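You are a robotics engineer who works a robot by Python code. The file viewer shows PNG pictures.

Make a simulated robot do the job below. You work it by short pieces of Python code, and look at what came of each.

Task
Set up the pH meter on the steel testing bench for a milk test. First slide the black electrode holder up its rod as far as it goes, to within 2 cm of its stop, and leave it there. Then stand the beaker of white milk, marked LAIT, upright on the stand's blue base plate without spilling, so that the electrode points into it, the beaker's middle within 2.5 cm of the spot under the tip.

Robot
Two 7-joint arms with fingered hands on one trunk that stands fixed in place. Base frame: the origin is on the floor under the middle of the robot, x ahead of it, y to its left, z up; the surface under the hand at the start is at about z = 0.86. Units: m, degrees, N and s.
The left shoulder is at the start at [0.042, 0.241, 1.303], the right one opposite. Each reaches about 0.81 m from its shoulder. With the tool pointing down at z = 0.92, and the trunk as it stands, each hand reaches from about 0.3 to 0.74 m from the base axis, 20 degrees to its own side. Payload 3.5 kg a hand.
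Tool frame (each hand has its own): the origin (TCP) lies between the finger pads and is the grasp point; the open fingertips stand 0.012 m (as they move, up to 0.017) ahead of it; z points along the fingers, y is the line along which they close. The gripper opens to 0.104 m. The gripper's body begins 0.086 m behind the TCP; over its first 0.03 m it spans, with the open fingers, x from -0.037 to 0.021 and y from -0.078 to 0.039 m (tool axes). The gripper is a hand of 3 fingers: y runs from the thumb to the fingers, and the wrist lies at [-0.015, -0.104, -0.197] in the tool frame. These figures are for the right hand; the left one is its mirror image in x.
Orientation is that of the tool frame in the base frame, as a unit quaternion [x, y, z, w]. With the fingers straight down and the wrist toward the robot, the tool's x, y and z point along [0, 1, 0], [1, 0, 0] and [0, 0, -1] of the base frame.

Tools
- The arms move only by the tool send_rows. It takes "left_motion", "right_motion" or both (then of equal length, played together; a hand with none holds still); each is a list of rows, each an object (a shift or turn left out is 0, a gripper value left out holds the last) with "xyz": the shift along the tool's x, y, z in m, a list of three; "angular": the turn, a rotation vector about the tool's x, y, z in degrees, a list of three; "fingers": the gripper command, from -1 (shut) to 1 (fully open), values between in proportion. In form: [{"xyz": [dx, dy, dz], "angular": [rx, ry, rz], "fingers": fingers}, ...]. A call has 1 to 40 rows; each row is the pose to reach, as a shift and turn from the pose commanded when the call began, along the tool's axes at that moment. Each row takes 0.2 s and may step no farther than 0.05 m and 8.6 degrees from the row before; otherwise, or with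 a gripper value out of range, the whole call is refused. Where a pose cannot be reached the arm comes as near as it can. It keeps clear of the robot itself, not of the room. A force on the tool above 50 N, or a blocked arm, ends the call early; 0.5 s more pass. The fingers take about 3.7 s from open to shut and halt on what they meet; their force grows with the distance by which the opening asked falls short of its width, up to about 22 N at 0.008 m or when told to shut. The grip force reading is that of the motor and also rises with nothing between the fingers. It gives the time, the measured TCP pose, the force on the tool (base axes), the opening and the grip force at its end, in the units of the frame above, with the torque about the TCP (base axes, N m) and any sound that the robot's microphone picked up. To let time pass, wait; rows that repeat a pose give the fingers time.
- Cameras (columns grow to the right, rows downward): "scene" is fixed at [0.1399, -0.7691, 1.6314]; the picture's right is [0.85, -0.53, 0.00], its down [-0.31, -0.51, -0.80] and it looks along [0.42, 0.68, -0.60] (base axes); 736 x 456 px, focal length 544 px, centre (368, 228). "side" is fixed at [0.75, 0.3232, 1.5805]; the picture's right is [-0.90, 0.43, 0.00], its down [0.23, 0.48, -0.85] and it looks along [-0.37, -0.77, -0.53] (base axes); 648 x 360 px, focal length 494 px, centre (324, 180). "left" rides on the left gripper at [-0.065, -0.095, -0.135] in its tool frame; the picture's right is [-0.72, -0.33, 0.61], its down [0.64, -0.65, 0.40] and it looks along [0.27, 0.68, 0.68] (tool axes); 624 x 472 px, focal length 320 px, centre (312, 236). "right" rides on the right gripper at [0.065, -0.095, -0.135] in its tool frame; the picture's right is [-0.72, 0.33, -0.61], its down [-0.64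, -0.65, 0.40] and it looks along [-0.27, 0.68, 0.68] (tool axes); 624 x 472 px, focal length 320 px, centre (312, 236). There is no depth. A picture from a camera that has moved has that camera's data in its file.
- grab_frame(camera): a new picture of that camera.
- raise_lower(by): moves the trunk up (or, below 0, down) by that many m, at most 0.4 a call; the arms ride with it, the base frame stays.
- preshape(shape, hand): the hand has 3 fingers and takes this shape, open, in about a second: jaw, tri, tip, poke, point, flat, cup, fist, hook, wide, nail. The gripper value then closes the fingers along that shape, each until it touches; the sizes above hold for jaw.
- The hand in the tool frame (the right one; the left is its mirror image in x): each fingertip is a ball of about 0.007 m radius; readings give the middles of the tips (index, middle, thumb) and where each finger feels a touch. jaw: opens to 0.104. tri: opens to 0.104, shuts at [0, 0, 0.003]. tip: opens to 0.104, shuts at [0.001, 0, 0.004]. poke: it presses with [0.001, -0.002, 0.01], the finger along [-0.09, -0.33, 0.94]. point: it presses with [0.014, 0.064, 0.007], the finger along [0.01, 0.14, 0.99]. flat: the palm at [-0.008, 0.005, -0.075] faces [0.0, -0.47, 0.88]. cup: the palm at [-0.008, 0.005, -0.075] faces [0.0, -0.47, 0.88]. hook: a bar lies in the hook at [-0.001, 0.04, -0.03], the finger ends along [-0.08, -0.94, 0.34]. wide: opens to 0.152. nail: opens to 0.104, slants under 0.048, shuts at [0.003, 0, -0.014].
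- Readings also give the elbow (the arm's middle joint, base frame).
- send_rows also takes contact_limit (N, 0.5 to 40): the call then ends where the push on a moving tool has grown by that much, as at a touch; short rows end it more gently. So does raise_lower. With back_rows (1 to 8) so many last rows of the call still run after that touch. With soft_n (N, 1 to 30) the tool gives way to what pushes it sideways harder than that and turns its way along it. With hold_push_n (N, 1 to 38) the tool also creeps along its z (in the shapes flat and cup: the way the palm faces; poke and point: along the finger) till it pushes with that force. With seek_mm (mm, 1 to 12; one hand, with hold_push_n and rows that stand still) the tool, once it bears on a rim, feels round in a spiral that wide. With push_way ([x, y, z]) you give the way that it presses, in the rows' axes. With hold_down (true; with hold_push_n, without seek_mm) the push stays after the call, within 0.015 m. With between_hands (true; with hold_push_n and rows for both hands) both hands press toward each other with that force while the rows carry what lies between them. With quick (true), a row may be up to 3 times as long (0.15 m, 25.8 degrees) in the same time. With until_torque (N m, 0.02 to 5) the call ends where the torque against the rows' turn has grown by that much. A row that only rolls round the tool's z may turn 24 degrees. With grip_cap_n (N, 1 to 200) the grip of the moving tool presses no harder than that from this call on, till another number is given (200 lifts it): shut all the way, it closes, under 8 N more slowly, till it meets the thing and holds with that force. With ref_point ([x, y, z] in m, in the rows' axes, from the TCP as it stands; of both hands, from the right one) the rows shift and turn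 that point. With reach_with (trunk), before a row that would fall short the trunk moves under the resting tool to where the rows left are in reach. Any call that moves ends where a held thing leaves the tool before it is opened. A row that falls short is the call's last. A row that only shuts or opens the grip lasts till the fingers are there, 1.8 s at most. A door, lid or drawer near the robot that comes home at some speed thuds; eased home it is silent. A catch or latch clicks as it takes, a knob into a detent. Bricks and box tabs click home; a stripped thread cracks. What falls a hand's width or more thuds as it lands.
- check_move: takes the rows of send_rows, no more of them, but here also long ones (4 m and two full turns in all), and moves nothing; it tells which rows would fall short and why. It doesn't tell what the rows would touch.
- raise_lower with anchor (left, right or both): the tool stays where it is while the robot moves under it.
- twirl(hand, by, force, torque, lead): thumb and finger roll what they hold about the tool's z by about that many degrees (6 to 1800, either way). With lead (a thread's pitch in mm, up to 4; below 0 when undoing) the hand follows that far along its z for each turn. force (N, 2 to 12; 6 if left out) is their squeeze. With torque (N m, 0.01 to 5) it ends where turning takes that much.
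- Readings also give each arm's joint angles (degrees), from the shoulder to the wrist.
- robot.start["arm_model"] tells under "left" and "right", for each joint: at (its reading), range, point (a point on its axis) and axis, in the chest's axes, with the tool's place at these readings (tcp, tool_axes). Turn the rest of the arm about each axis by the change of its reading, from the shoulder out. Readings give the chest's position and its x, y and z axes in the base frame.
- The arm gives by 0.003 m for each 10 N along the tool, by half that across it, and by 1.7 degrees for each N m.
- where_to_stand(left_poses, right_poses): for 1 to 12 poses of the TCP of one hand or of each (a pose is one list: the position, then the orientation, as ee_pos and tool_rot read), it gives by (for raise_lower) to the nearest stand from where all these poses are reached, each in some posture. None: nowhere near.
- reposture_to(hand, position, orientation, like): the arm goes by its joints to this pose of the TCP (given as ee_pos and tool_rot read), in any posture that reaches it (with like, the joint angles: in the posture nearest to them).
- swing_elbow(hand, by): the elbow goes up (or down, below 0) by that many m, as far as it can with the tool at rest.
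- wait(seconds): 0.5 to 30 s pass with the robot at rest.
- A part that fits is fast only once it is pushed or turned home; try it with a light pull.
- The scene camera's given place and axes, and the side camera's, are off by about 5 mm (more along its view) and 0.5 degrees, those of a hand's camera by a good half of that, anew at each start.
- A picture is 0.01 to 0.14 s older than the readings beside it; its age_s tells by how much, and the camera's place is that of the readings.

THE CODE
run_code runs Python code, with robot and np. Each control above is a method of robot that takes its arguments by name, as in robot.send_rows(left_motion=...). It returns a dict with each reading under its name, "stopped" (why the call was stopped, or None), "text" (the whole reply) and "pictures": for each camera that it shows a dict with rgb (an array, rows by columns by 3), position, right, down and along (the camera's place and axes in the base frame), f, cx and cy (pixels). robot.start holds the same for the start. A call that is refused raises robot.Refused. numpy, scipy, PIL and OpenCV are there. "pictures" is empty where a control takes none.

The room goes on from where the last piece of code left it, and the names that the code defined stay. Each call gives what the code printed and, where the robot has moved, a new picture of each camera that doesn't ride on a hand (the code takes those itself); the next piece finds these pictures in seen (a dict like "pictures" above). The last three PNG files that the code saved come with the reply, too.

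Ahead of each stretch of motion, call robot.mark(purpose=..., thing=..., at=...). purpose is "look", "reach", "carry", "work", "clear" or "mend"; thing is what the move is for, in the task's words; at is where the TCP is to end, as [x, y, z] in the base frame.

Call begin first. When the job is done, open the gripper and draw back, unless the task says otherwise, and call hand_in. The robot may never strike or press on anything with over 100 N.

Request:
begin()

```text
The code runs in /workdir/runs/start0.
clock: 0.0
left_ee_pos: [0.4697, -0.043, 1.3573]
left_tool_rot: [0.707, 0.708, 0.0, 0.0]
left_force: [-0.1, -0.4, 0.4]
left_moment: [-0.02, -0.02, -0.01]
left_gripper_width: 0.1036
left_grip_force: 0.1
left_shape: jaw
left_fingertips: [[-0.0061, 0.0578, 0.0032], [0.0111, 0.0596, 0.004], [-0.0002, -0.0589, 0.0019]]
left_joint angles: [108.3, -3.4, -57.0, 77.0, 57.5, -115.2, 66.3]
left_elbow: [0.3249, 0.1969, 1.3945]
right_ee_pos: [0.339, -0.4381, 1.2903]
right_tool_rot: [0.707, 0.707, 0.0, 0.0]
right_force: [0.7, 0.0, -0.7]
right_moment: [0.0, 0.01, 0.01]
right_gripper_width: 0.1034
right_grip_force: 0.0
right_shape: jaw
right_fingertips: [[0.0059, 0.0588, 0.0027], [-0.0107, 0.0586, 0.0047], [0.0, -0.0584, 0.0029]]
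right_joint angles: [45.0, 121.2, -20.4, 120.0, 112.1, -63.1, 17.7]
right_elbow: [-0.037, -0.5043, 1.4299]
trunk travel left (down, up): [-0.398, 0.356]
chest position: [0.0229, 0.0004, 1.3041]
chest axes: [[0.998, 0.0004, -0.0626], [-0.0004, 1.0, 0.0], [0.0626, 0.0, 0.998]]
at 0 s; pictures: scene, side
```

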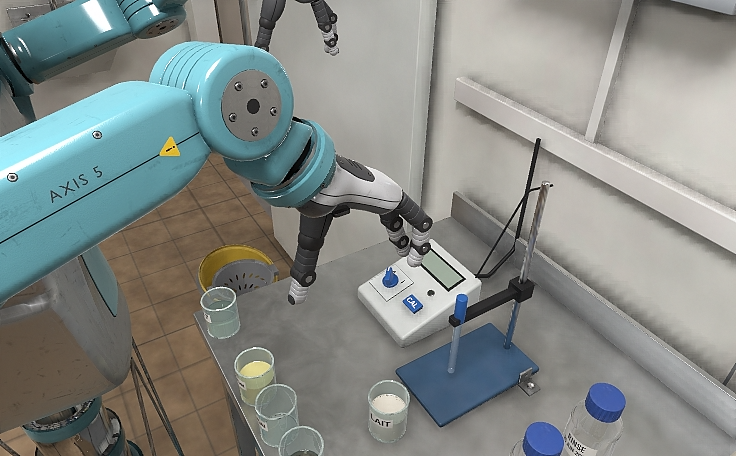

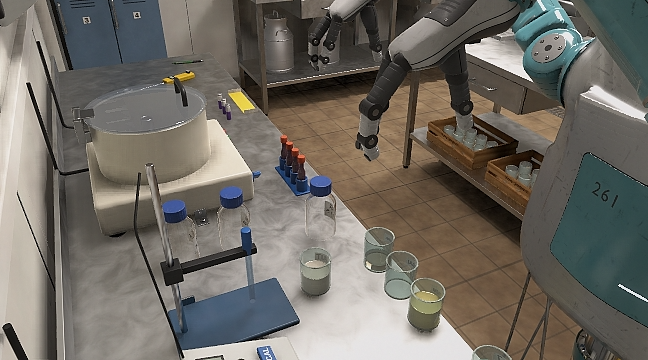

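```python
from PIL import Image
import cv2
print(robot.start.keys())
P={}
for c in ['scene','side','left','right']:
    r=robot.grab_frame(camera=c)
    P[c]=r['pictures'][c]
    print(c,{k:(v if k!='rgb' else v.shape) for k,v in P[c].items()})
def crop(p,box,s,name):
    im=Image.fromarray(p['rgb']).crop(box); im=im.resize((int(im.width*s),int(im.height*s)),Image.BICUBIC); im.save(name)
crop(P['scene'],(340,120,640,456),3.5,'a.png')
crop(P['side'],(110,140,460,360),3.5,'b.png')
Image.fromarray(np.hstack([P['left']['rgb'],P['right']['rgb']])).save('c.png')
print(robot.start['arm_model'])
```

```text
dict_keys(['stopped', 'text', 'clock', 'left_ee_pos', 'left_tool_rot', 'left_force', 'left_moment', 'left_gripper_width', 'left_grip_force', 'left_shape', 'left_fingertips', 'left_joint angles', 'left_elbow', 'right_ee_pos', 'right_tool_rot', 'right_force', 'right_moment', 'right_gripper_width', 'right_grip_force', 'right_shape', 'right_fingertips', 'right_joint angles', 'right_elbow', 'trunk travel left (down, up)', 'chest position', 'chest axes', 'pictures', 'arm_model'])
scene {'position': array([ 0.1399, -0.7691,  1.6314]), 'right': array([ 0.8492, -0.5281,  0.    ]), 'down': array([-0.3145, -0.5057, -0.8033]), 'along': array([ 0.4242,  0.6822, -0.5956]), 'f': 543.6, 'cx': 368.0, 'cy': 228.0, 'age_s': 0.024, 'rgb': (456, 736, 3)}
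side {'position': array([0.75  , 0.3232, 1.5805]), 'right': array([-0.9024,  0.4309,  0.    ]), 'down': array([ 0.2284,  0.4784, -0.8479]), 'along': array([-0.3653, -0.7651, -0.5302]), 'f': 494.5, 'cx': 324.0, 'cy': 180.0, 'age_s': 0.027, 'rgb': (360, 648, 3)}
left {'position': array([ 0.3752, -0.1082,  1.4903]), 'right': array([-0.3249, -0.7188, -0.6147]), 'down': array([-0.654 ,  0.6402, -0.403 ]), 'along': array([ 0.6832,  0.271 , -0.6781]), 'f': 320.0, 'cx': 312.0, 'cy': 236.0, 'age_s': 0.02, 'rgb': (472, 624, 3)}
right {'position': array([ 0.2446, -0.3729,  1.4256]), 'right': array([ 0.3276, -0.7192,  0.6127]), 'down': array([-0.6516, -0.6416, -0.4046]), 'along': array([ 0.6841, -0.2667, -0.6789]), 'f': 320.0, 'cx': 312.0, 'cy': 236.0, 'age_s': 0.039, 'rgb': (472, 624, 3)}
{'left': {'at': [108.33, -3.36, -56.98, 77.01, 57.53, -115.17, 66.3], 'range': [[-66.0, 170.0], [-23.0, 147.0], [-147.0, 147.0], [2.0, 144.0], [-164.0, 164.0], [-115.0, 115.0], [-172.0, 172.0]], 'point': [[0.02, 0.1735, 0.0], [0.02, 0.2405, 0.0], [0.1057, 0.2352, 0.0284], [0.2995, 0.1988, 0.1091], [0.3275, 0.1287, 0.1645], [0.3276, -0.0282, 0.2704], [0.3634, -0.0282, 0.2287]], 'axis': [[0.0, -1.0, 0.0], [-0.3145, 0.0, 0.9493], [-0.9476, 0.0587, -0.3139], [0.2333, -0.544, -0.806], [-0.0005, 0.8288, -0.5596], [-0.6951, -0.4026, -0.5956], [-0.6504, -0.0007, 0.7596]], 'slides': [False, False, False, False, False, False, False], 'tcp': [0.4442, -0.0432, 0.0801], 'tool_axes': [[-0.001, 1.0, 0.0001], [0.9981, 0.001, 0.0624], [0.0624, 0.0002, -0.9981]]}, 'right': {'at': [45.03, 121.16, -20.43, 120.01, 112.09, -63.06, 17.68], 'range': [[-66.0, 170.0], [-23.0, 147.0], [-147.0, 147.0], [2.0, 144.0], [-164.0, 164.0], [-115.0, 115.0], [-172.0, 172.0]], 'point': [[0.02, -0.1735, 0.0], [0.02, -0.2405, 0.0], [-0.0131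, -0.3179, 0.0331], [-0.0653, -0.5038, 0.1233], [0.0218, -0.5035, 0.1575], [0.1997, -0.4521, 0.1969], [0.2355, -0.452, 0.1551]], 'axis': [[0.0, -1.0, 0.0], [-0.7067, 0.0, -0.7075], [-0.3661, -0.8557, 0.3657], [-0.3207, 0.4849, 0.8136], [0.9396, 0.2715, 0.2085], [0.2316, -0.9527, 0.197], [0.6504, 0.0011, -0.7596]], 'slides': [False, False, False, False, False, False, False], 'tcp': [0.3162, -0.4368, 0.0066], 'tool_axes': [[-0.001, 1.0, 0.0006], [0.9981, 0.001, 0.0623], [0.0623, 0.0006, -0.9981]]}}
at 0 s; pictures: a.png, b.png, c.png
```

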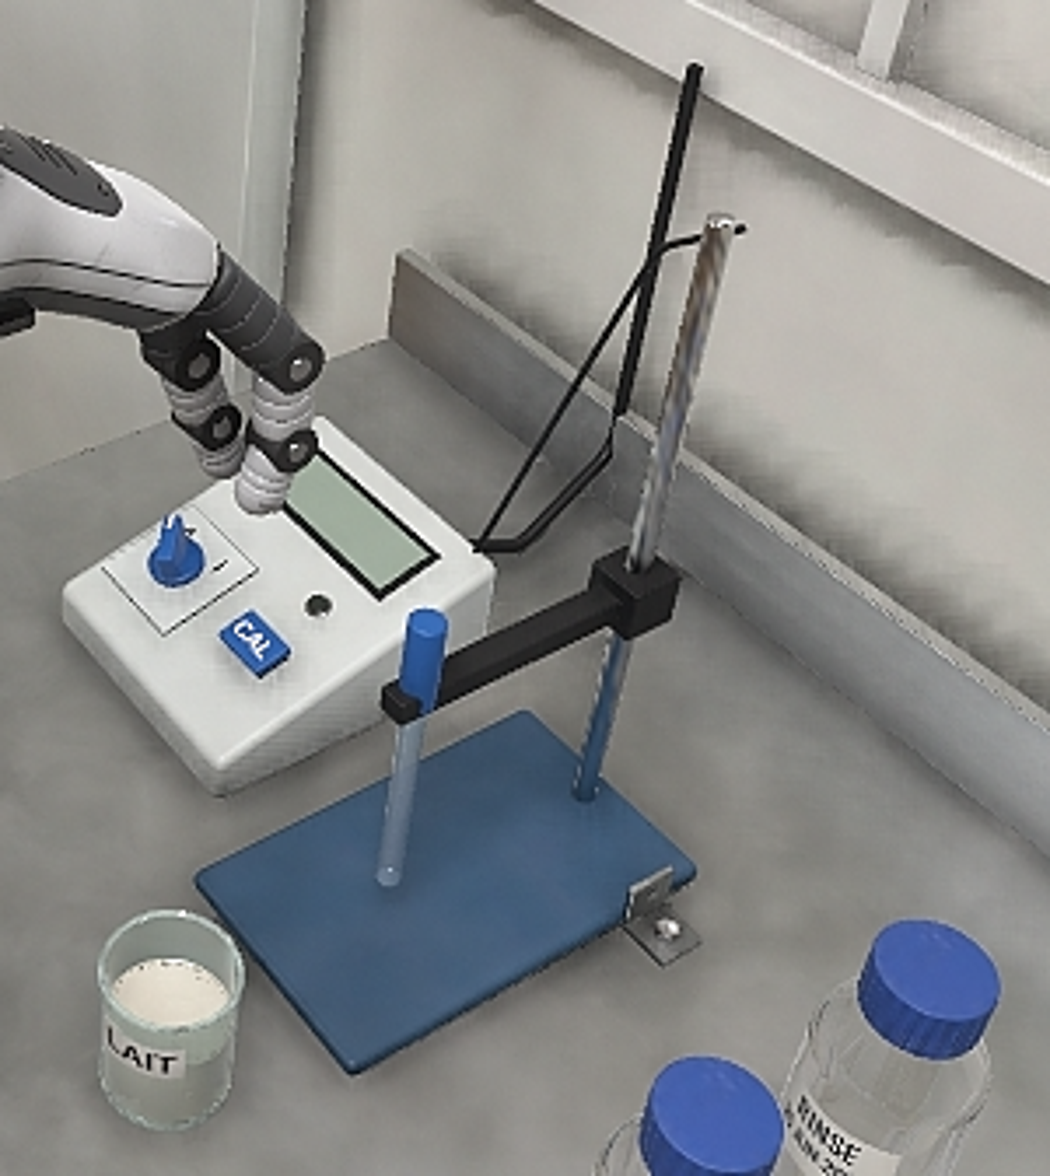

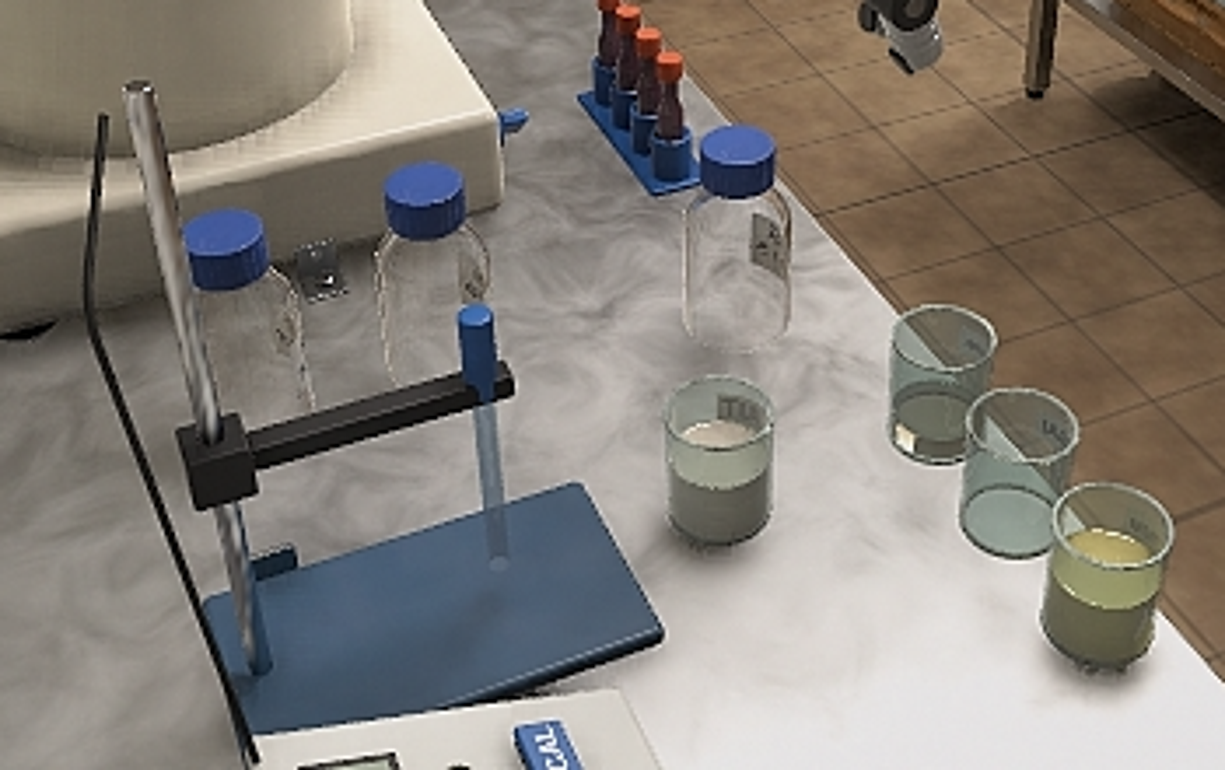

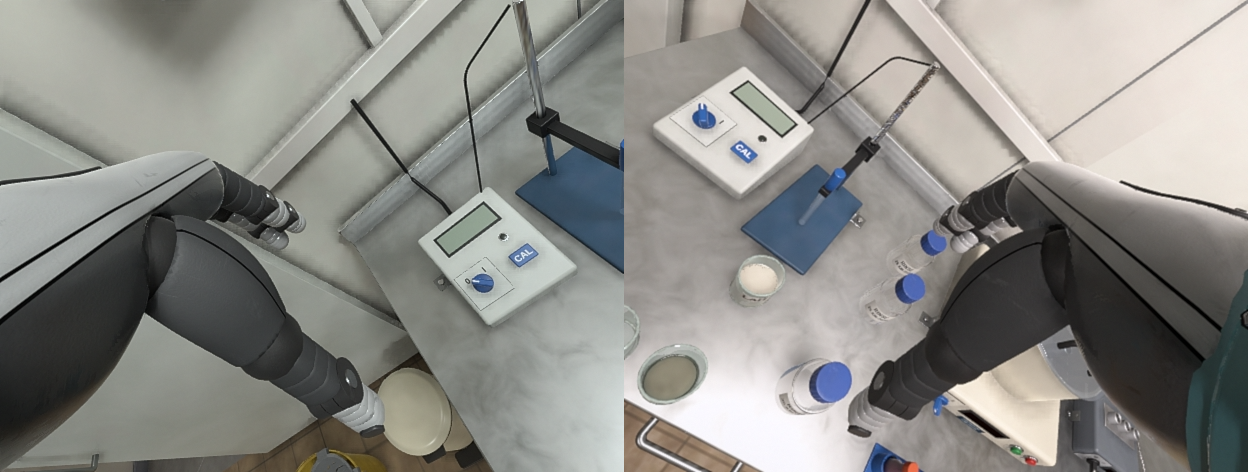

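```python
crop(P['right'],(80,40,340,320),4.5,'a.png')
crop(P['left'],(440,0,624,290),4.5,'b.png')
crop(P['scene'],(180,270,460,456),4.5,'c.png')
```

```text
at 0 s; pictures: a.png, b.png, c.png
```

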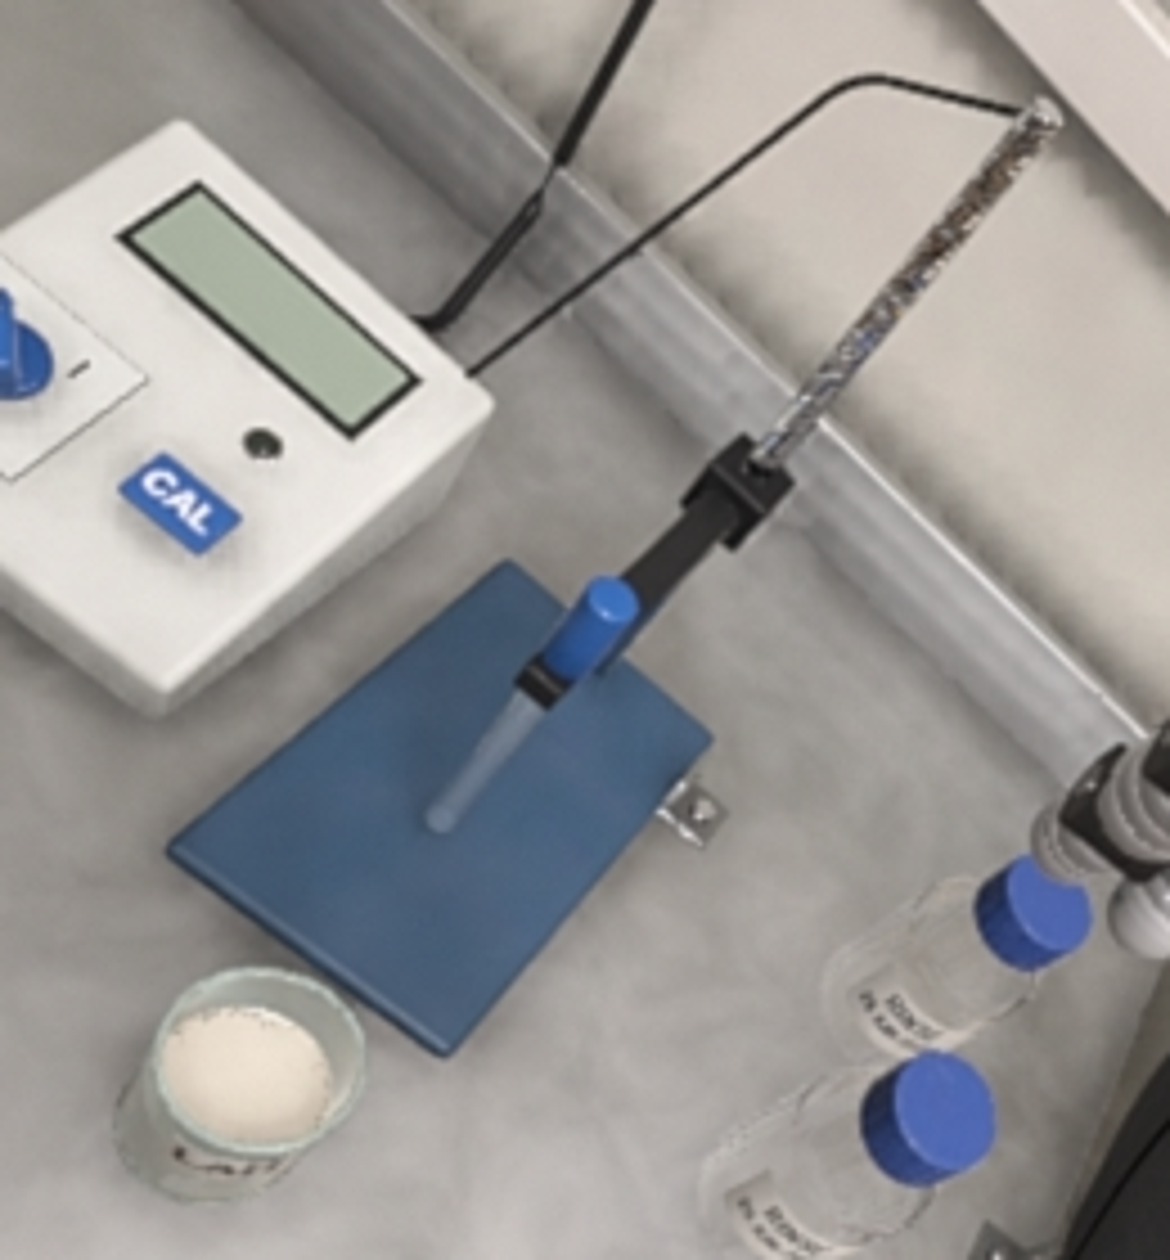

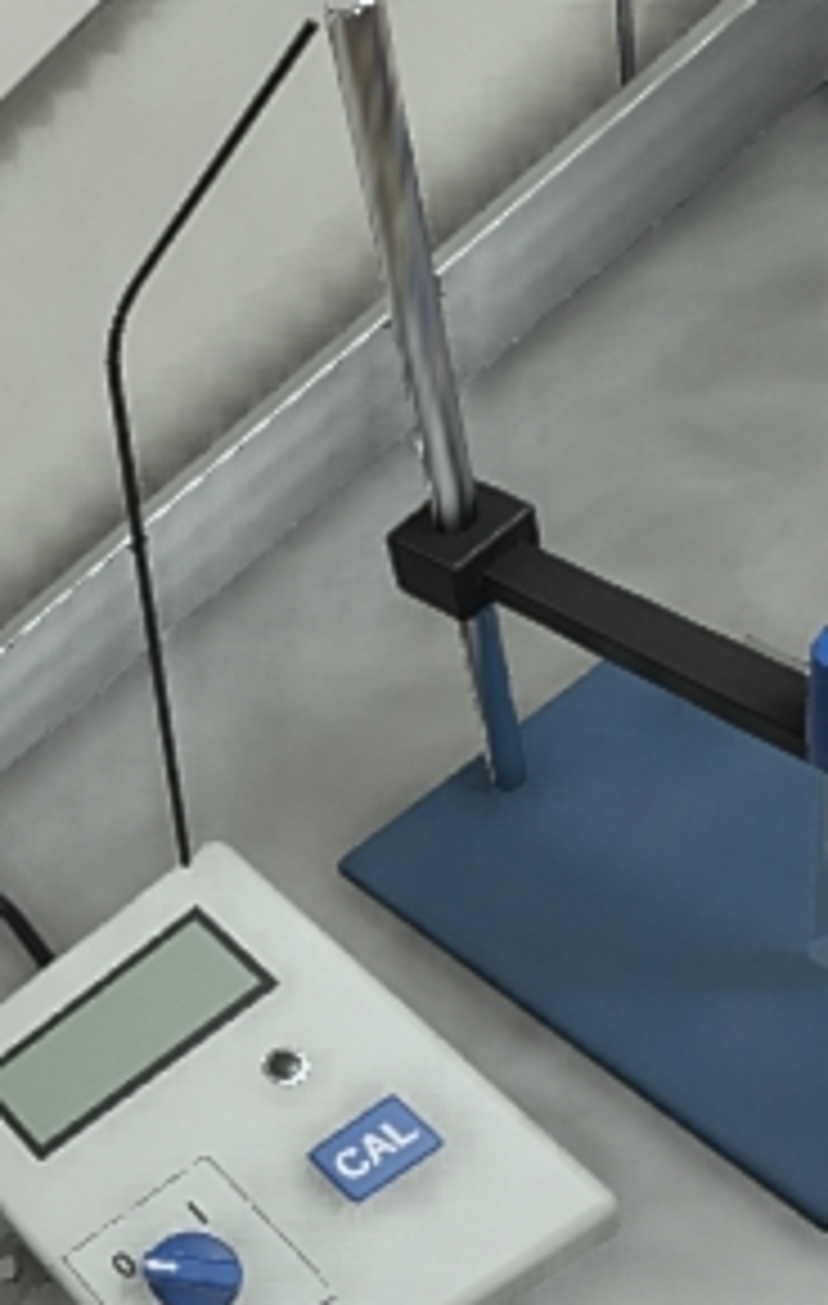

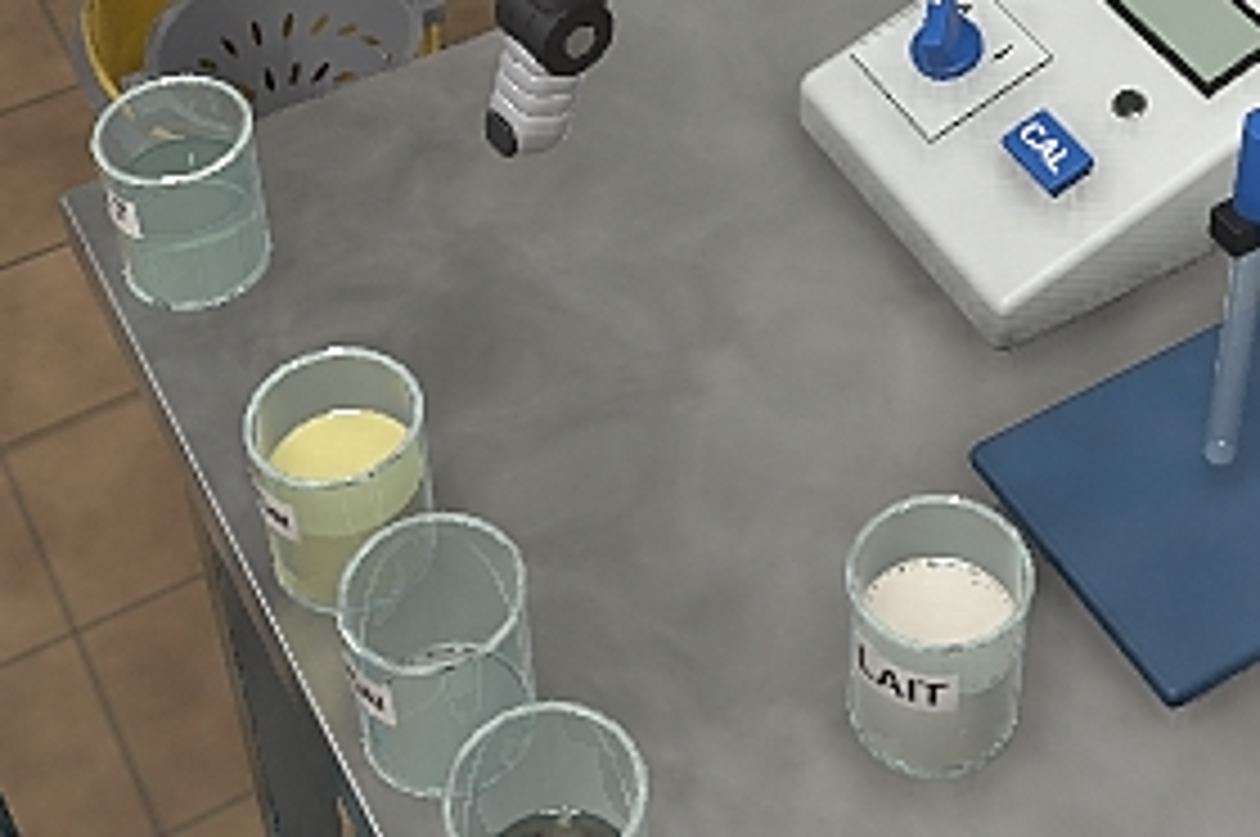

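```python
from scipy.spatial.transform import Rotation as R
from scipy.optimize import least_squares
def U(o,s,d): return {k:(o[0]+v[0]/s,o[1]+v[1]/s) for k,v in d.items()}
obs={'scene':U((340,120),3.5,dict(rodtop=(720,220),rodbase=(585,795),cap=(427,622),tip=(388,877),FL=(195,880),FR=(352,1066),BR=(697,866),BL=(527,710),rim=(171,970),CAL=(255,640),d1=(441,557),d2=(381,600),LED=(318,605),blk=(640,568))),
'side':U((110,140),3.5,dict(rodtop=(138,88),rodbase=(260,668),cap=(476,315),tip=(499,563),FL=(664,630),FR=(580,482),BR=(203,600),rim=(720,413),blk=(211,434))),
'right':U((80,40),4.5,dict(rodtop=(1043,112),cap=(612,598),tip=(441,818),FL=(167,849),FR=(445,1052),BR=(713,738),BL=(507,559),rim=(260,1060),CAL=(180,500),d1=(422,381),d2=(352,440),d3=(116,237),LED=(262,442),blk=(757,467))),
'left':U((440,0),4.5,dict(rodtop=(350,5),rodbase=(508,780),blk=(455,523),BL=(339,865),CAL=(376,1147),LED=(285,1066),d1=(197,905),d2=(279,985),d3=(42,1160)))}
def proj(p,X):
    d=np.asarray(X)-p['position']; z=d@p['along']
    return np.stack([p['cx']+p['f']*(d@p['right'])/z,p['cy']+p['f']*(d@p['down'])/z],-1)
def ray(p,uv):
    d=p['along']+p['right']*(uv[0]-p['cx'])/p['f']+p['down']*(uv[1]-p['cy'])/p['f']; return d/np.linalg.norm(d)
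def tri(l):
    A=np.zeros((3,3));b=np.zeros(3)
    for p,uv in l:
        d=ray(p,uv);M=np.eye(3)-np.outer(d,d);A+=M;b+=M@p['position']
    return np.linalg.solve(A,b)
def onz(p,uv,z):
    d=ray(p,uv);return p['position']+d*(z-p['position'][2])/d[2]
names=sorted({k for o in obs.values() for k in o})
X0={n:tri([(P[c],obs[c][n]) for c in obs if n in obs[c]]) for n in names}
def adj(p,v):
    q=dict(p);r=R.from_rotvec(v[3:]);q['position']=p['position']+v[:3]
    for k in('right','down','along'):q[k]=r.apply(p[k])
    return q
cams=list(obs)
def res(x):
    o=[]
    for i,c in enumerate(cams):
        v=x[6*i:6*i+6];q=adj(P[c],v);s=1 if c in('scene','side') else .55
        o+=list(v[:3]/(.004*s))+list(v[3:]/(np.radians(.4)*s))
        for n,uv in obs[c].items():
            j=24+3*names.index(n);o+=list((proj(q,x[j:j+3])-uv)/.6)
    return np.array(o)
s=least_squares(res,np.r_[np.zeros(24),np.concatenate([X0[n] for n in names])])
X={n:s.x[24+3*i:27+3*i] for i,n in enumerate(names)}
ADJ={c:s.x[6*i:6*i+6] for i,c in enumerate(cams)}
Q={c:adj(P[c],ADJ[c]) for c in cams}
print(s.cost)
for c in cams: print(c,ADJ[c][:3].round(4),np.degrees(ADJ[c][3:]).round(2))
for n in names: print(n,X0[n].round(4),X[n].round(4),[np.round(proj(Q[c],X[n])-obs[c][n],1).tolist() for c in cams if n in obs[c]])
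crop(P['scene'],(435,265,555,385),9,'a.png')
crop(P['side'],(150,215,270,315),9,'b.png')
Image.fromarray(np.hstack([np.array(Image.fromarray(P['scene']['rgb']).crop((358,372,418,452)).resize((600,800),Image.BICUBIC)),np.array(Image.fromarray(P['side']['rgb']).crop((286,230,346,310)).resize((600,800),Image.BICUBIC))])).save('c.png')
```

```text
9.498415206974974
scene [ 0.0021  0.0003 -0.0037] [ 0.06 -0.26  0.01]
side [ 0.0004  0.0009 -0.0004] [0.2  0.44 0.08]
right [-0.0019 -0.0003  0.0022] [-0.16  0.09  0.01]
left [ 0.0012 -0.     -0.0009] [ 0.07 -0.19 -0.03]
BL [ 0.7229 -0.2755  0.8697] [ 0.7264 -0.2755  0.868 ] [[-0.2, 0.0], [0.1, 0.1], [-0.1, -0.1]]
BR [ 0.7273 -0.4012  0.868 ] [ 0.7267 -0.4008  0.8676] [[0.2, 0.2], [0.2, -0.0], [-0.0, -0.4]]
CAL [ 0.597  -0.1938  0.9197] [ 0.6001 -0.1933  0.9175] [[-0.2, -0.1], [0.3, 0.1], [-0.1, 0.2]]
FL [ 0.5096 -0.2754  0.8681] [ 0.5088 -0.2753  0.868 ] [[0.3, -0.4], [-0.0, 0.0], [-0.2, 0.4]]
FR [ 0.5103 -0.3996  0.8688] [ 0.5095 -0.3996  0.8688] [[0.1, -0.2], [-0.0, 0.1], [-0.0, 0.2]]
LED [ 0.6392 -0.1933  0.9239] [ 0.6426 -0.1928  0.9217] [[0.2, -0.2], [-0.0, 0.1], [0.0, 0.1]]
blk [ 0.7092 -0.3393  1.0298] [ 0.7098 -0.3388  1.0292] [[-0.3, -0.4], [-0.0, 0.4], [-0.1, 0.4], [0.1, -0.5]]
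cap [ 0.5786 -0.3381  1.0591] [ 0.5783 -0.3382  1.0586] [[0.0, 0.2], [-0.2, -0.2], [-0.2, -0.2]]
d1 [ 0.7052 -0.2131  0.9419] [ 0.7087 -0.2128  0.9401] [[0.0, -0.1], [0.3, -0.0], [0.1, 0.3]]
d2 [ 0.6649 -0.2129  0.9298] [ 0.6683 -0.2126  0.9278] [[-0.3, 0.1], [-0.1, 0.2], [-0.2, -0.4]]
d3 [ 0.6636 -0.1057  0.934 ] [ 0.6682 -0.1044  0.9284] [[-0.2, 0.1], [-0.0, -0.2]]
rim [ 0.4408 -0.353   0.9334] [ 0.44   -0.3531  0.9335] [[-0.1, 0.3], [0.1, -0.1], [0.0, -0.3]]
rodbase [ 0.7088 -0.3401  0.8697] [ 0.7092 -0.3384  0.8705] [[-0.0, 0.1], [0.0, -0.1], [-0.1, 0.0]]
rodtop [ 0.7096 -0.3391  1.2187] [ 0.7103 -0.339   1.2183] [[-0.1, 0.4], [-0.1, -0.0], [0.6, -0.6], [0.2, 0.3]]
tip [ 0.579  -0.3377  0.8904] [ 0.5783 -0.3376  0.8901] [[0.4, -0.1], [0.1, -0.0], [-0.3, 0.1]]
at 0 s; pictures: a.png, b.png, c.png
```

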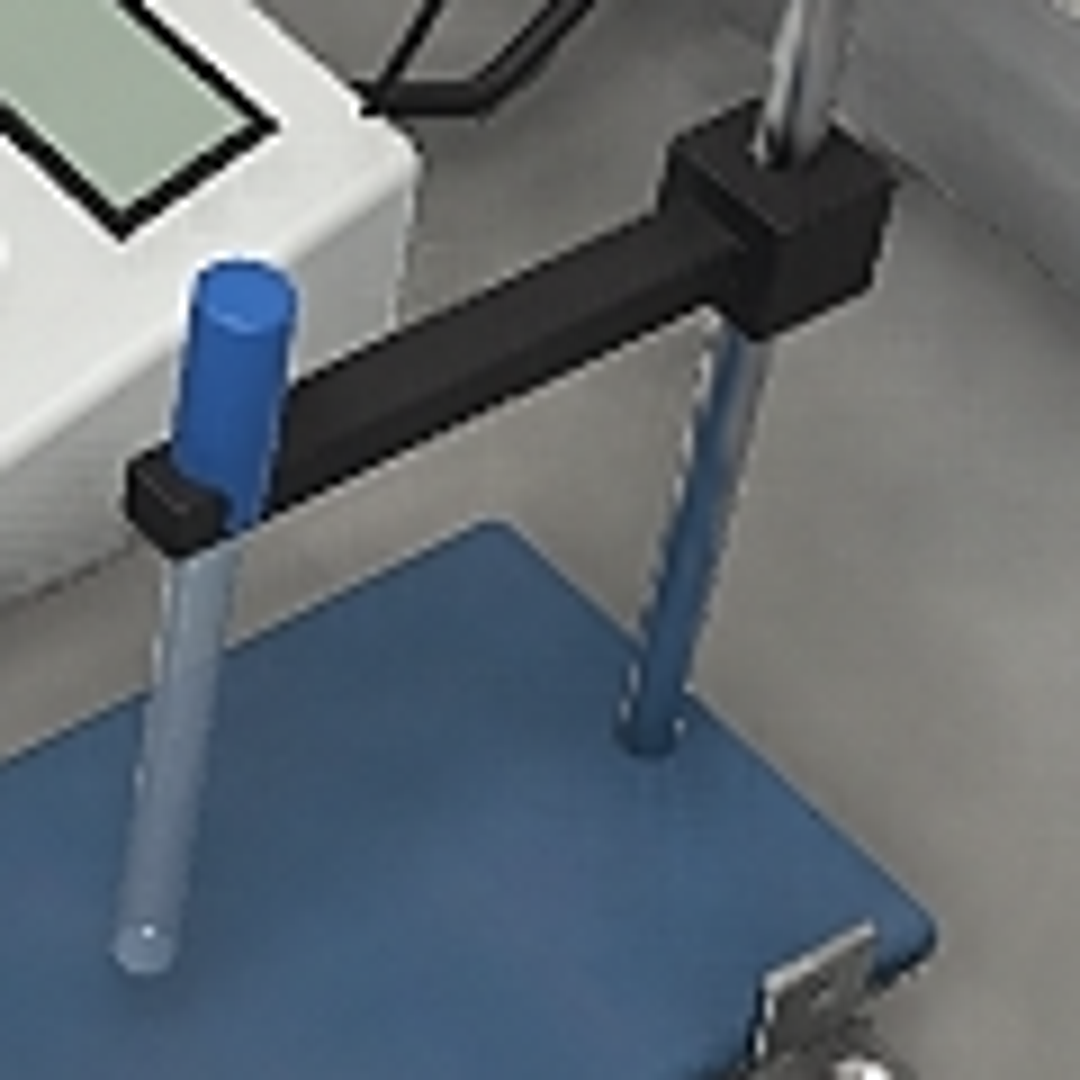

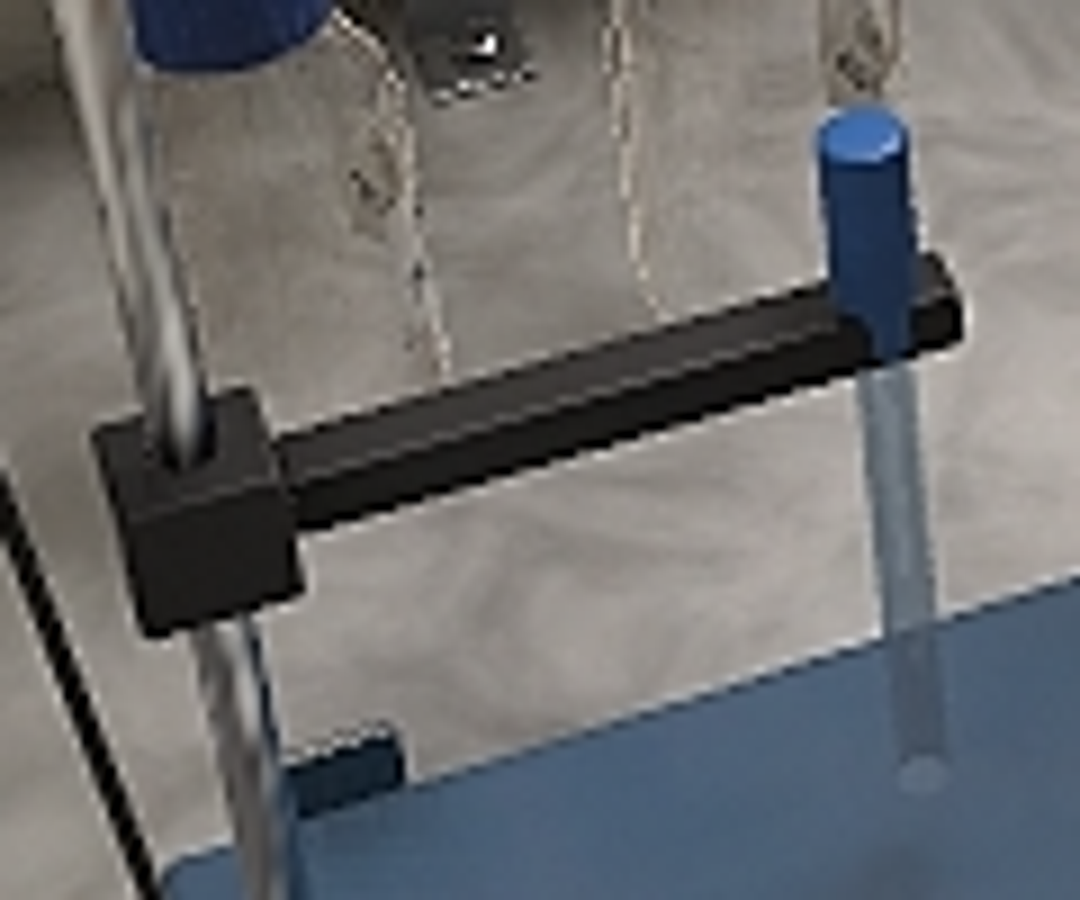

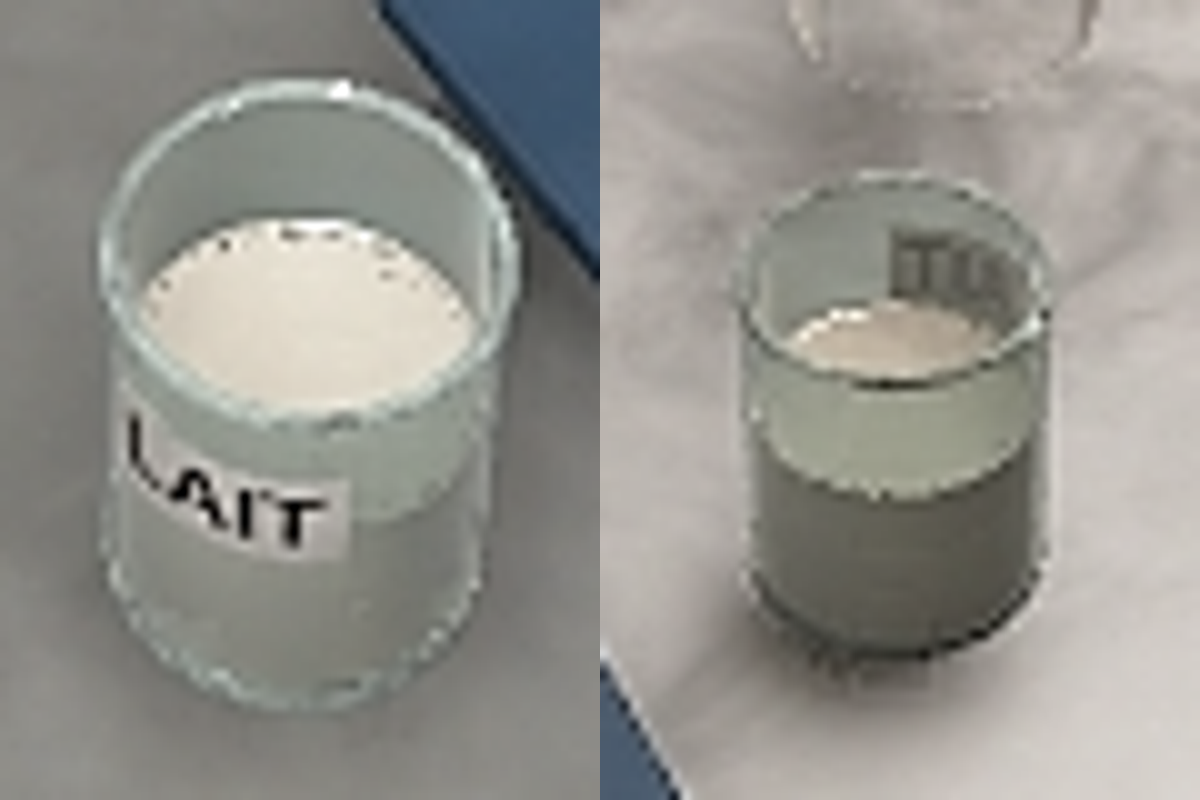

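```python
from PIL import ImageDraw
sd=lambda u,v:(Q['side'],(110+u/3.5,140+v/3.5)); sc=lambda u,v:(Q['scene'],(340+u/3.5,120+v/3.5)); rt=lambda u,v:(Q['right'],(80+u/4.5,40+v/4.5)); sc2=lambda u,v:(Q['scene'],(180+u/4.5,270+v/4.5))
O=dict(b1=tri([sd(223,232),sc(933,975),rt(1045,905)]),b2=tri([sd(425,184),sc(717,1110),rt(940,1108)]),b3=tri([sd(738,145),(Q['right'],(833-624,381))]),
k1=tri([sd(945,337),sc2(547,790)]),k2=tri([sd(1022,424),sc2(432,592)]),k3=tri([sd(1113,525),sc2(334,417)]),k4=onz(*sc2(172,128),.9335),
cable_end=tri([sd(104,116),sc(743,230),(Q['left'],(440+313/4.5,22/4.5))]),cable_bend=tri([sd(88,312),sc(660,250),(Q['left'],(440+120/4.5,320/4.5))]),
meterFR=tri([sc(218,768),rt(168,692)]),meterBR=tri([sc(495,565),rt(494,402)]),corner=onz(*sc2(63,197),.86),edge=onz(*sc2(382,835),.86), back=onz(*sc(388,338),.86))
for k,v in O.items():print(k,v.round(3))
def circ(c,r,z):
    t=np.linspace(0,2*np.pi,50);return np.c_[c[0]+r*np.cos(t),c[1]+r*np.sin(t),z+0*t]
def box(a,b):
    import itertools
    L=[]
    for ax in range(3):
        for s in itertools.product([0,1],repeat=2):
            p=np.zeros((2,3));o=[i for i in range(3) if i!=ax]
            p[:,ax]=[a[ax],b[ax]]
            for i,t in zip(o,s):p[:,i]=(a,b)[t][i]
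            L.append(p)
    return L
def over(p,bx,s,L,name=None):
    im=Image.fromarray(p['rgb']).crop(bx); im=im.resize((int(im.width*s),int(im.height*s)),Image.BICUBIC);d=ImageDraw.Draw(im)
    for l in L:
        uv=(proj(p,l)-np.array(bx[:2]))*s;d.line([tuple(u) for u in uv],fill=(255,0,0),width=1)
    if name: im.save(name)
    return im
L=[circ(X['rim'],.032,.9335),circ(X['rim'],.031,.86),circ(X['rim'],.029,.905)]+box((.694,-.3548,1.0),(.726,-.3228,1.029))+box((.563,-.3465,1.008),(.694,-.3305,1.021))
over(Q['scene'],(355,265,555,455),6,L,'a.png');over(Q['side'],(150,215,346,315),7,L,'b.png');over(Q['right'],(95,125,275,315),6,L,'c.png')
```

```text
b1 [ 0.667 -0.55   0.997]
b2 [ 0.547 -0.548  1.   ]
b3 [ 0.357 -0.506  1.002]
k1 [ 0.292 -0.356  0.935]
k2 [ 0.292 -0.272  0.935]
k3 [ 0.292 -0.185  0.935]
k4 [ 0.293 -0.01   0.934]
cable_end [ 0.726 -0.34   1.209]
cable_bend [ 0.75  -0.281  1.158]
meterFR [ 0.548 -0.238  0.891]
meterBR [ 0.725 -0.236  0.943]
corner [0.255 0.053 0.86 ]
edge [ 0.254 -0.297  0.86 ]
back [0.892 0.049 0.86 ]
at 0 s; pictures: a.png, b.png, c.png
```

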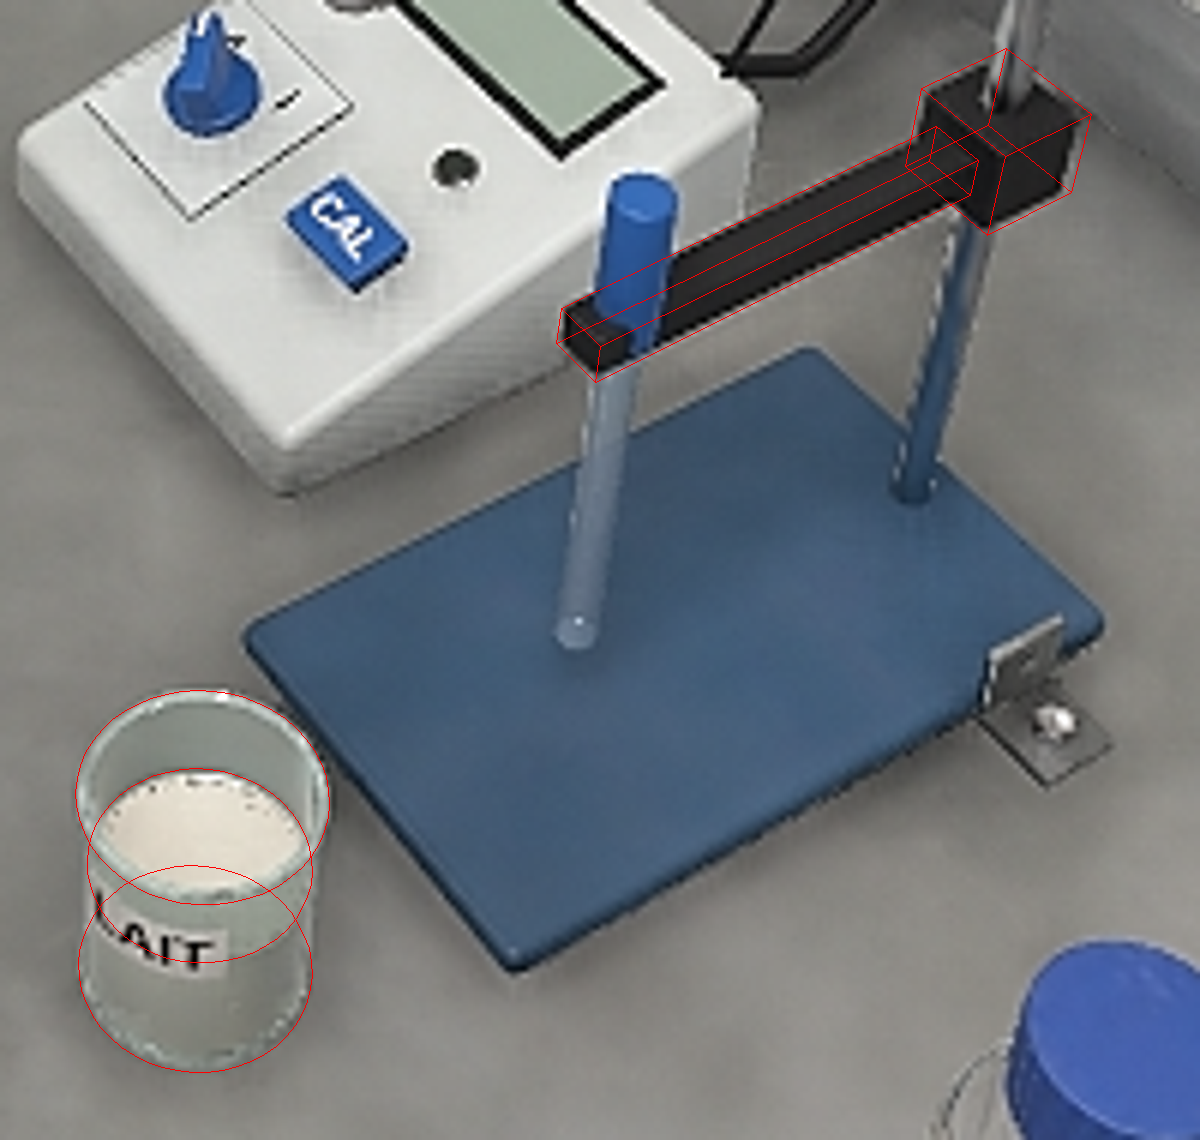

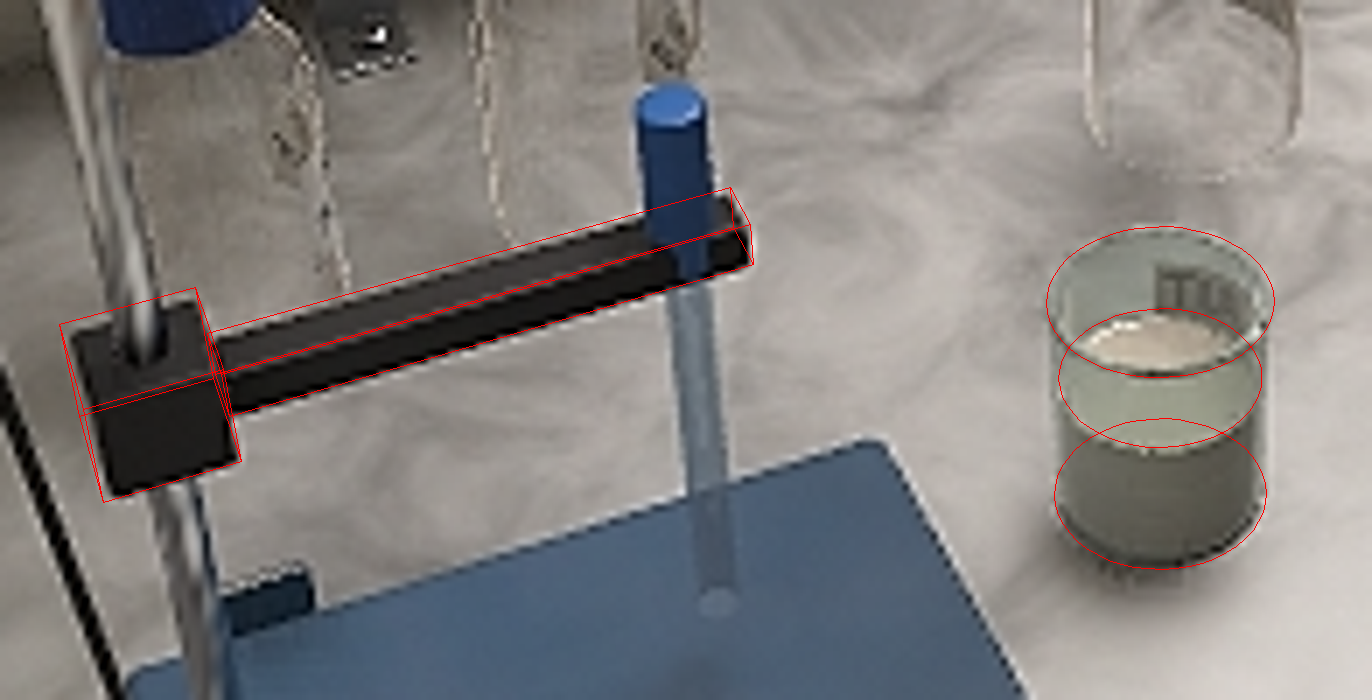

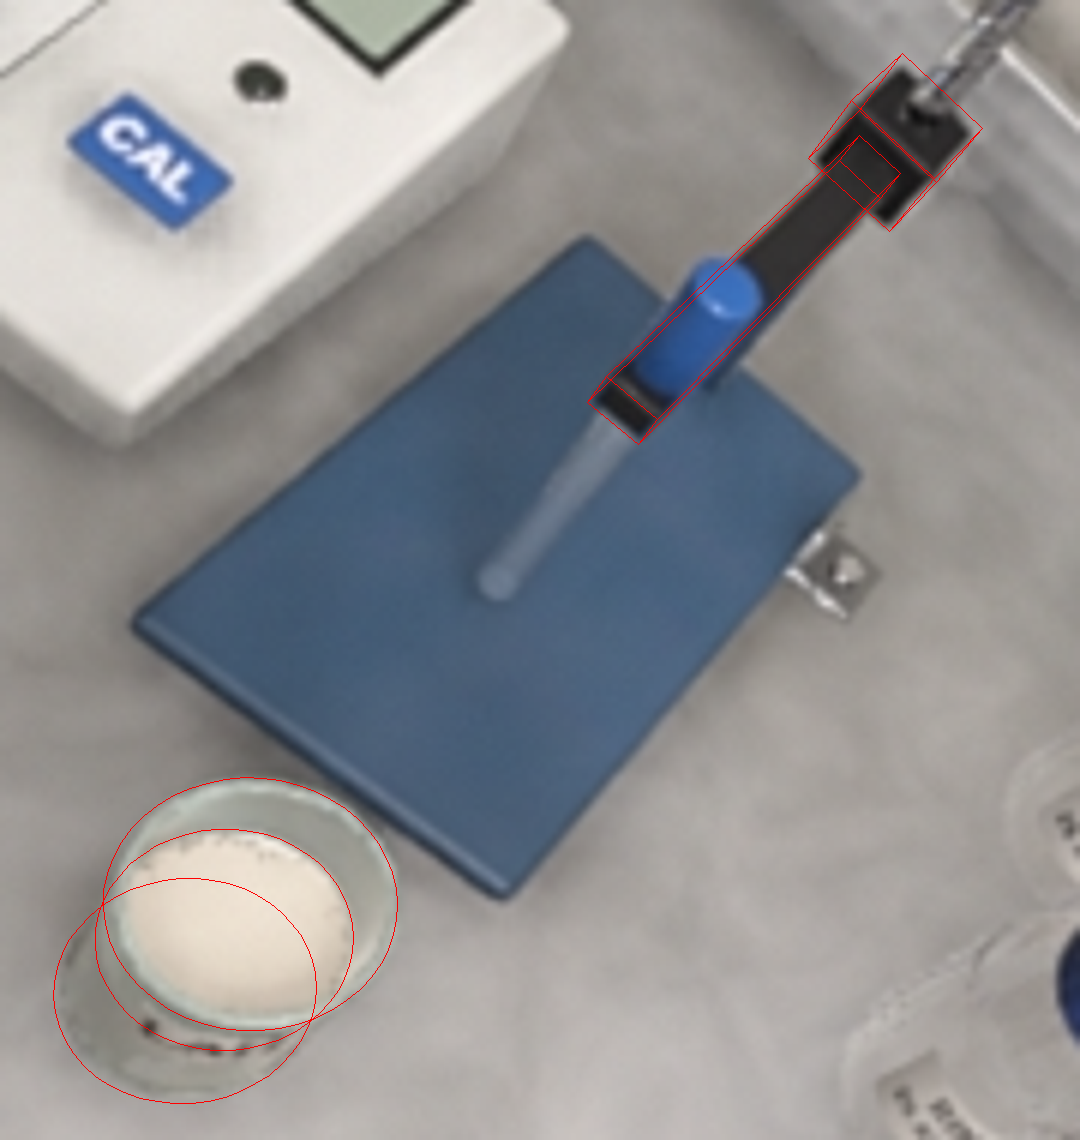

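```python
from scipy.spatial.transform import Slerp
def ori(tilt,yaw):
    t=np.radians(tilt);z=np.array([np.sin(t),0,-np.cos(t)]);y=np.array([0,-1.,0]);x=np.cross(y,z)
    return R.from_euler('z',yaw,degrees=True)*R.from_matrix(np.c_[x,y,z])
cur=[np.array(robot.start['right_ee_pos']),R.from_quat(robot.start['right_tool_rot'])]
def rows(path):
    p0,r0=cur;o=[]
    for e in path:
        d={'xyz':r0.inv().apply(np.array(e[0])-p0).tolist(),'angular':np.degrees((r0.inv()*e[1]).as_rotvec()).tolist()}
        if len(e)>2 and e[2] is not None:d['fingers']=float(e[2])
        o.append(d)
    return o
def bez(C,s):
    C=[np.array(c,float) for c in C]
    while len(C)>1:C=[a+(b-a)*s for a,b in zip(C[:-1],C[1:])]
    return C[0]
ease=lambda t:(1-np.cos(np.pi*np.clip(t,0,1)))/2
def steps(path):
    ps=[cur[0]]+[np.array(e[0]) for e in path];rs=[cur[1]]+[e[1] for e in path]
    return max(np.linalg.norm(a-b) for a,b in zip(ps,ps[1:])),max(np.degrees((a.inv()*b).magnitude()) for a,b in zip(rs,rs[1:]))
RH=ori(25,0);GH=np.array([0.667,-0.3386,1.0150]);zH=RH.apply([0,0,1])
PH=GH-0.05*zH
n=20;sl=Slerp([0,1],R.concatenate([cur[1],RH]))
path1=[(bez([cur[0],cur[0]+[.12,0,0],PH-.12*zH,PH],ease(i/n)),sl(ease(i/(n-2))),max(0.0,1-i/12)) for i in range(1,n+1)]
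print(steps(path1))
print(robot.check_move(right_motion=rows(path1+[(GH,RH),(GH+[0,0,.09],RH),(GH+[0,0,.18],RH)]))['text'])
for tilt,yaw in[(45,0),(45,20),(40,35),(50,20)]:
    RB=ori(tilt,yaw);GB=np.array([.44,-.353,.905]);zB=RB.apply([0,0,1])
    pp=path1+[(GH,RH),(GH+[0,0,.14],RH),(GH+[0,0,.14]-.08*zH,RH),([.5,-.34,1.22],RH),(GB-.08*zB,RB),(GB,RB),(GB+[0,0,.025],RB),([.578,-.338,.93],RB),([.578,-.338,.915],RB)]
    print(tilt,yaw,robot.check_move(right_motion=rows(pp))['text'])
```

```text
(np.float64(0.035188668318474225), np.float64(8.047296481053856))
right hand would fall short: row 16, 17, 18, 19, 20, 21, 22, 23 (row 16: joint 1, 2 at its end (1 is at the shoulder); short by 0.016 m and 3.0 degrees; another posture of the arm reaches the last pose; with reach_with the robot looks for a place from which the rows are in reach)
right fingertips at the last pose, as now bent (base frame): [[0.673, -0.395, 1.195], [0.658, -0.396, 1.187], [0.667, -0.278, 1.194]]
45 0 right hand would fall short: row 16, 17, 18, 19, 20, 21, 22, 23, 25, 26, 27, 28, 29 (row 16: joint 1, 2 at its end (1 is at the shoulder); short by 0.016 m and 3.0 degrees; another posture of the arm reaches the last pose; with reach_with the robot looks for a place from which the rows are in reach)
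right fingertips at the last pose, as now bent (base frame): [[0.584, -0.394, 0.917], [0.572, -0.395, 0.905], [0.579, -0.277, 0.914]]
45 20 right hand would fall short: row 16, 17, 18, 19, 20, 21, 22, 23, 25, 26, 27, 28, 29 (row 16: joint 1, 2 at its end (1 is at the shoulder); short by 0.016 m and 3.0 degrees; another posture of the arm reaches the last pose; with reach_with the robot looks for a place from which the rows are in reach)
right fingertips at the last pose, as now bent (base frame): [[0.603, -0.388, 0.917], [0.593, -0.393, 0.905], [0.558, -0.28, 0.914]]
40 35 right hand would fall short: row 16, 17, 18, 19, 20, 21, 22, 23, 26, 27, 28, 29 (row 16: joint 1, 2 at its end (1 is at the shoulder); short by 0.016 m and 3.0 degrees; another posture of the arm reaches the last pose; with reach_with the robot looks for a place from which the rows are in reach)
right fingertips at the last pose, as now bent (base frame): [[0.616, -0.38, 0.917], [0.606, -0.388, 0.905], [0.545, -0.287, 0.914]]
50 20 right hand would fall short: row 16, 17, 18, 19, 20, 21, 22, 23, 25, 26, 27, 28, 29 (row 16: joint 1, 2 at its end (1 is at the shoulder); short by 0.016 m and 3.0 degrees; another posture of the arm reaches the last pose; with reach_with the robot looks for a place from which the rows are in reach)
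right fingertips at the last pose, as now bent (base frame): [[0.603, -0.389, 0.918], [0.594, -0.393, 0.904], [0.559, -0.28, 0.914]]
at 0 s; pictures: scene, side
```

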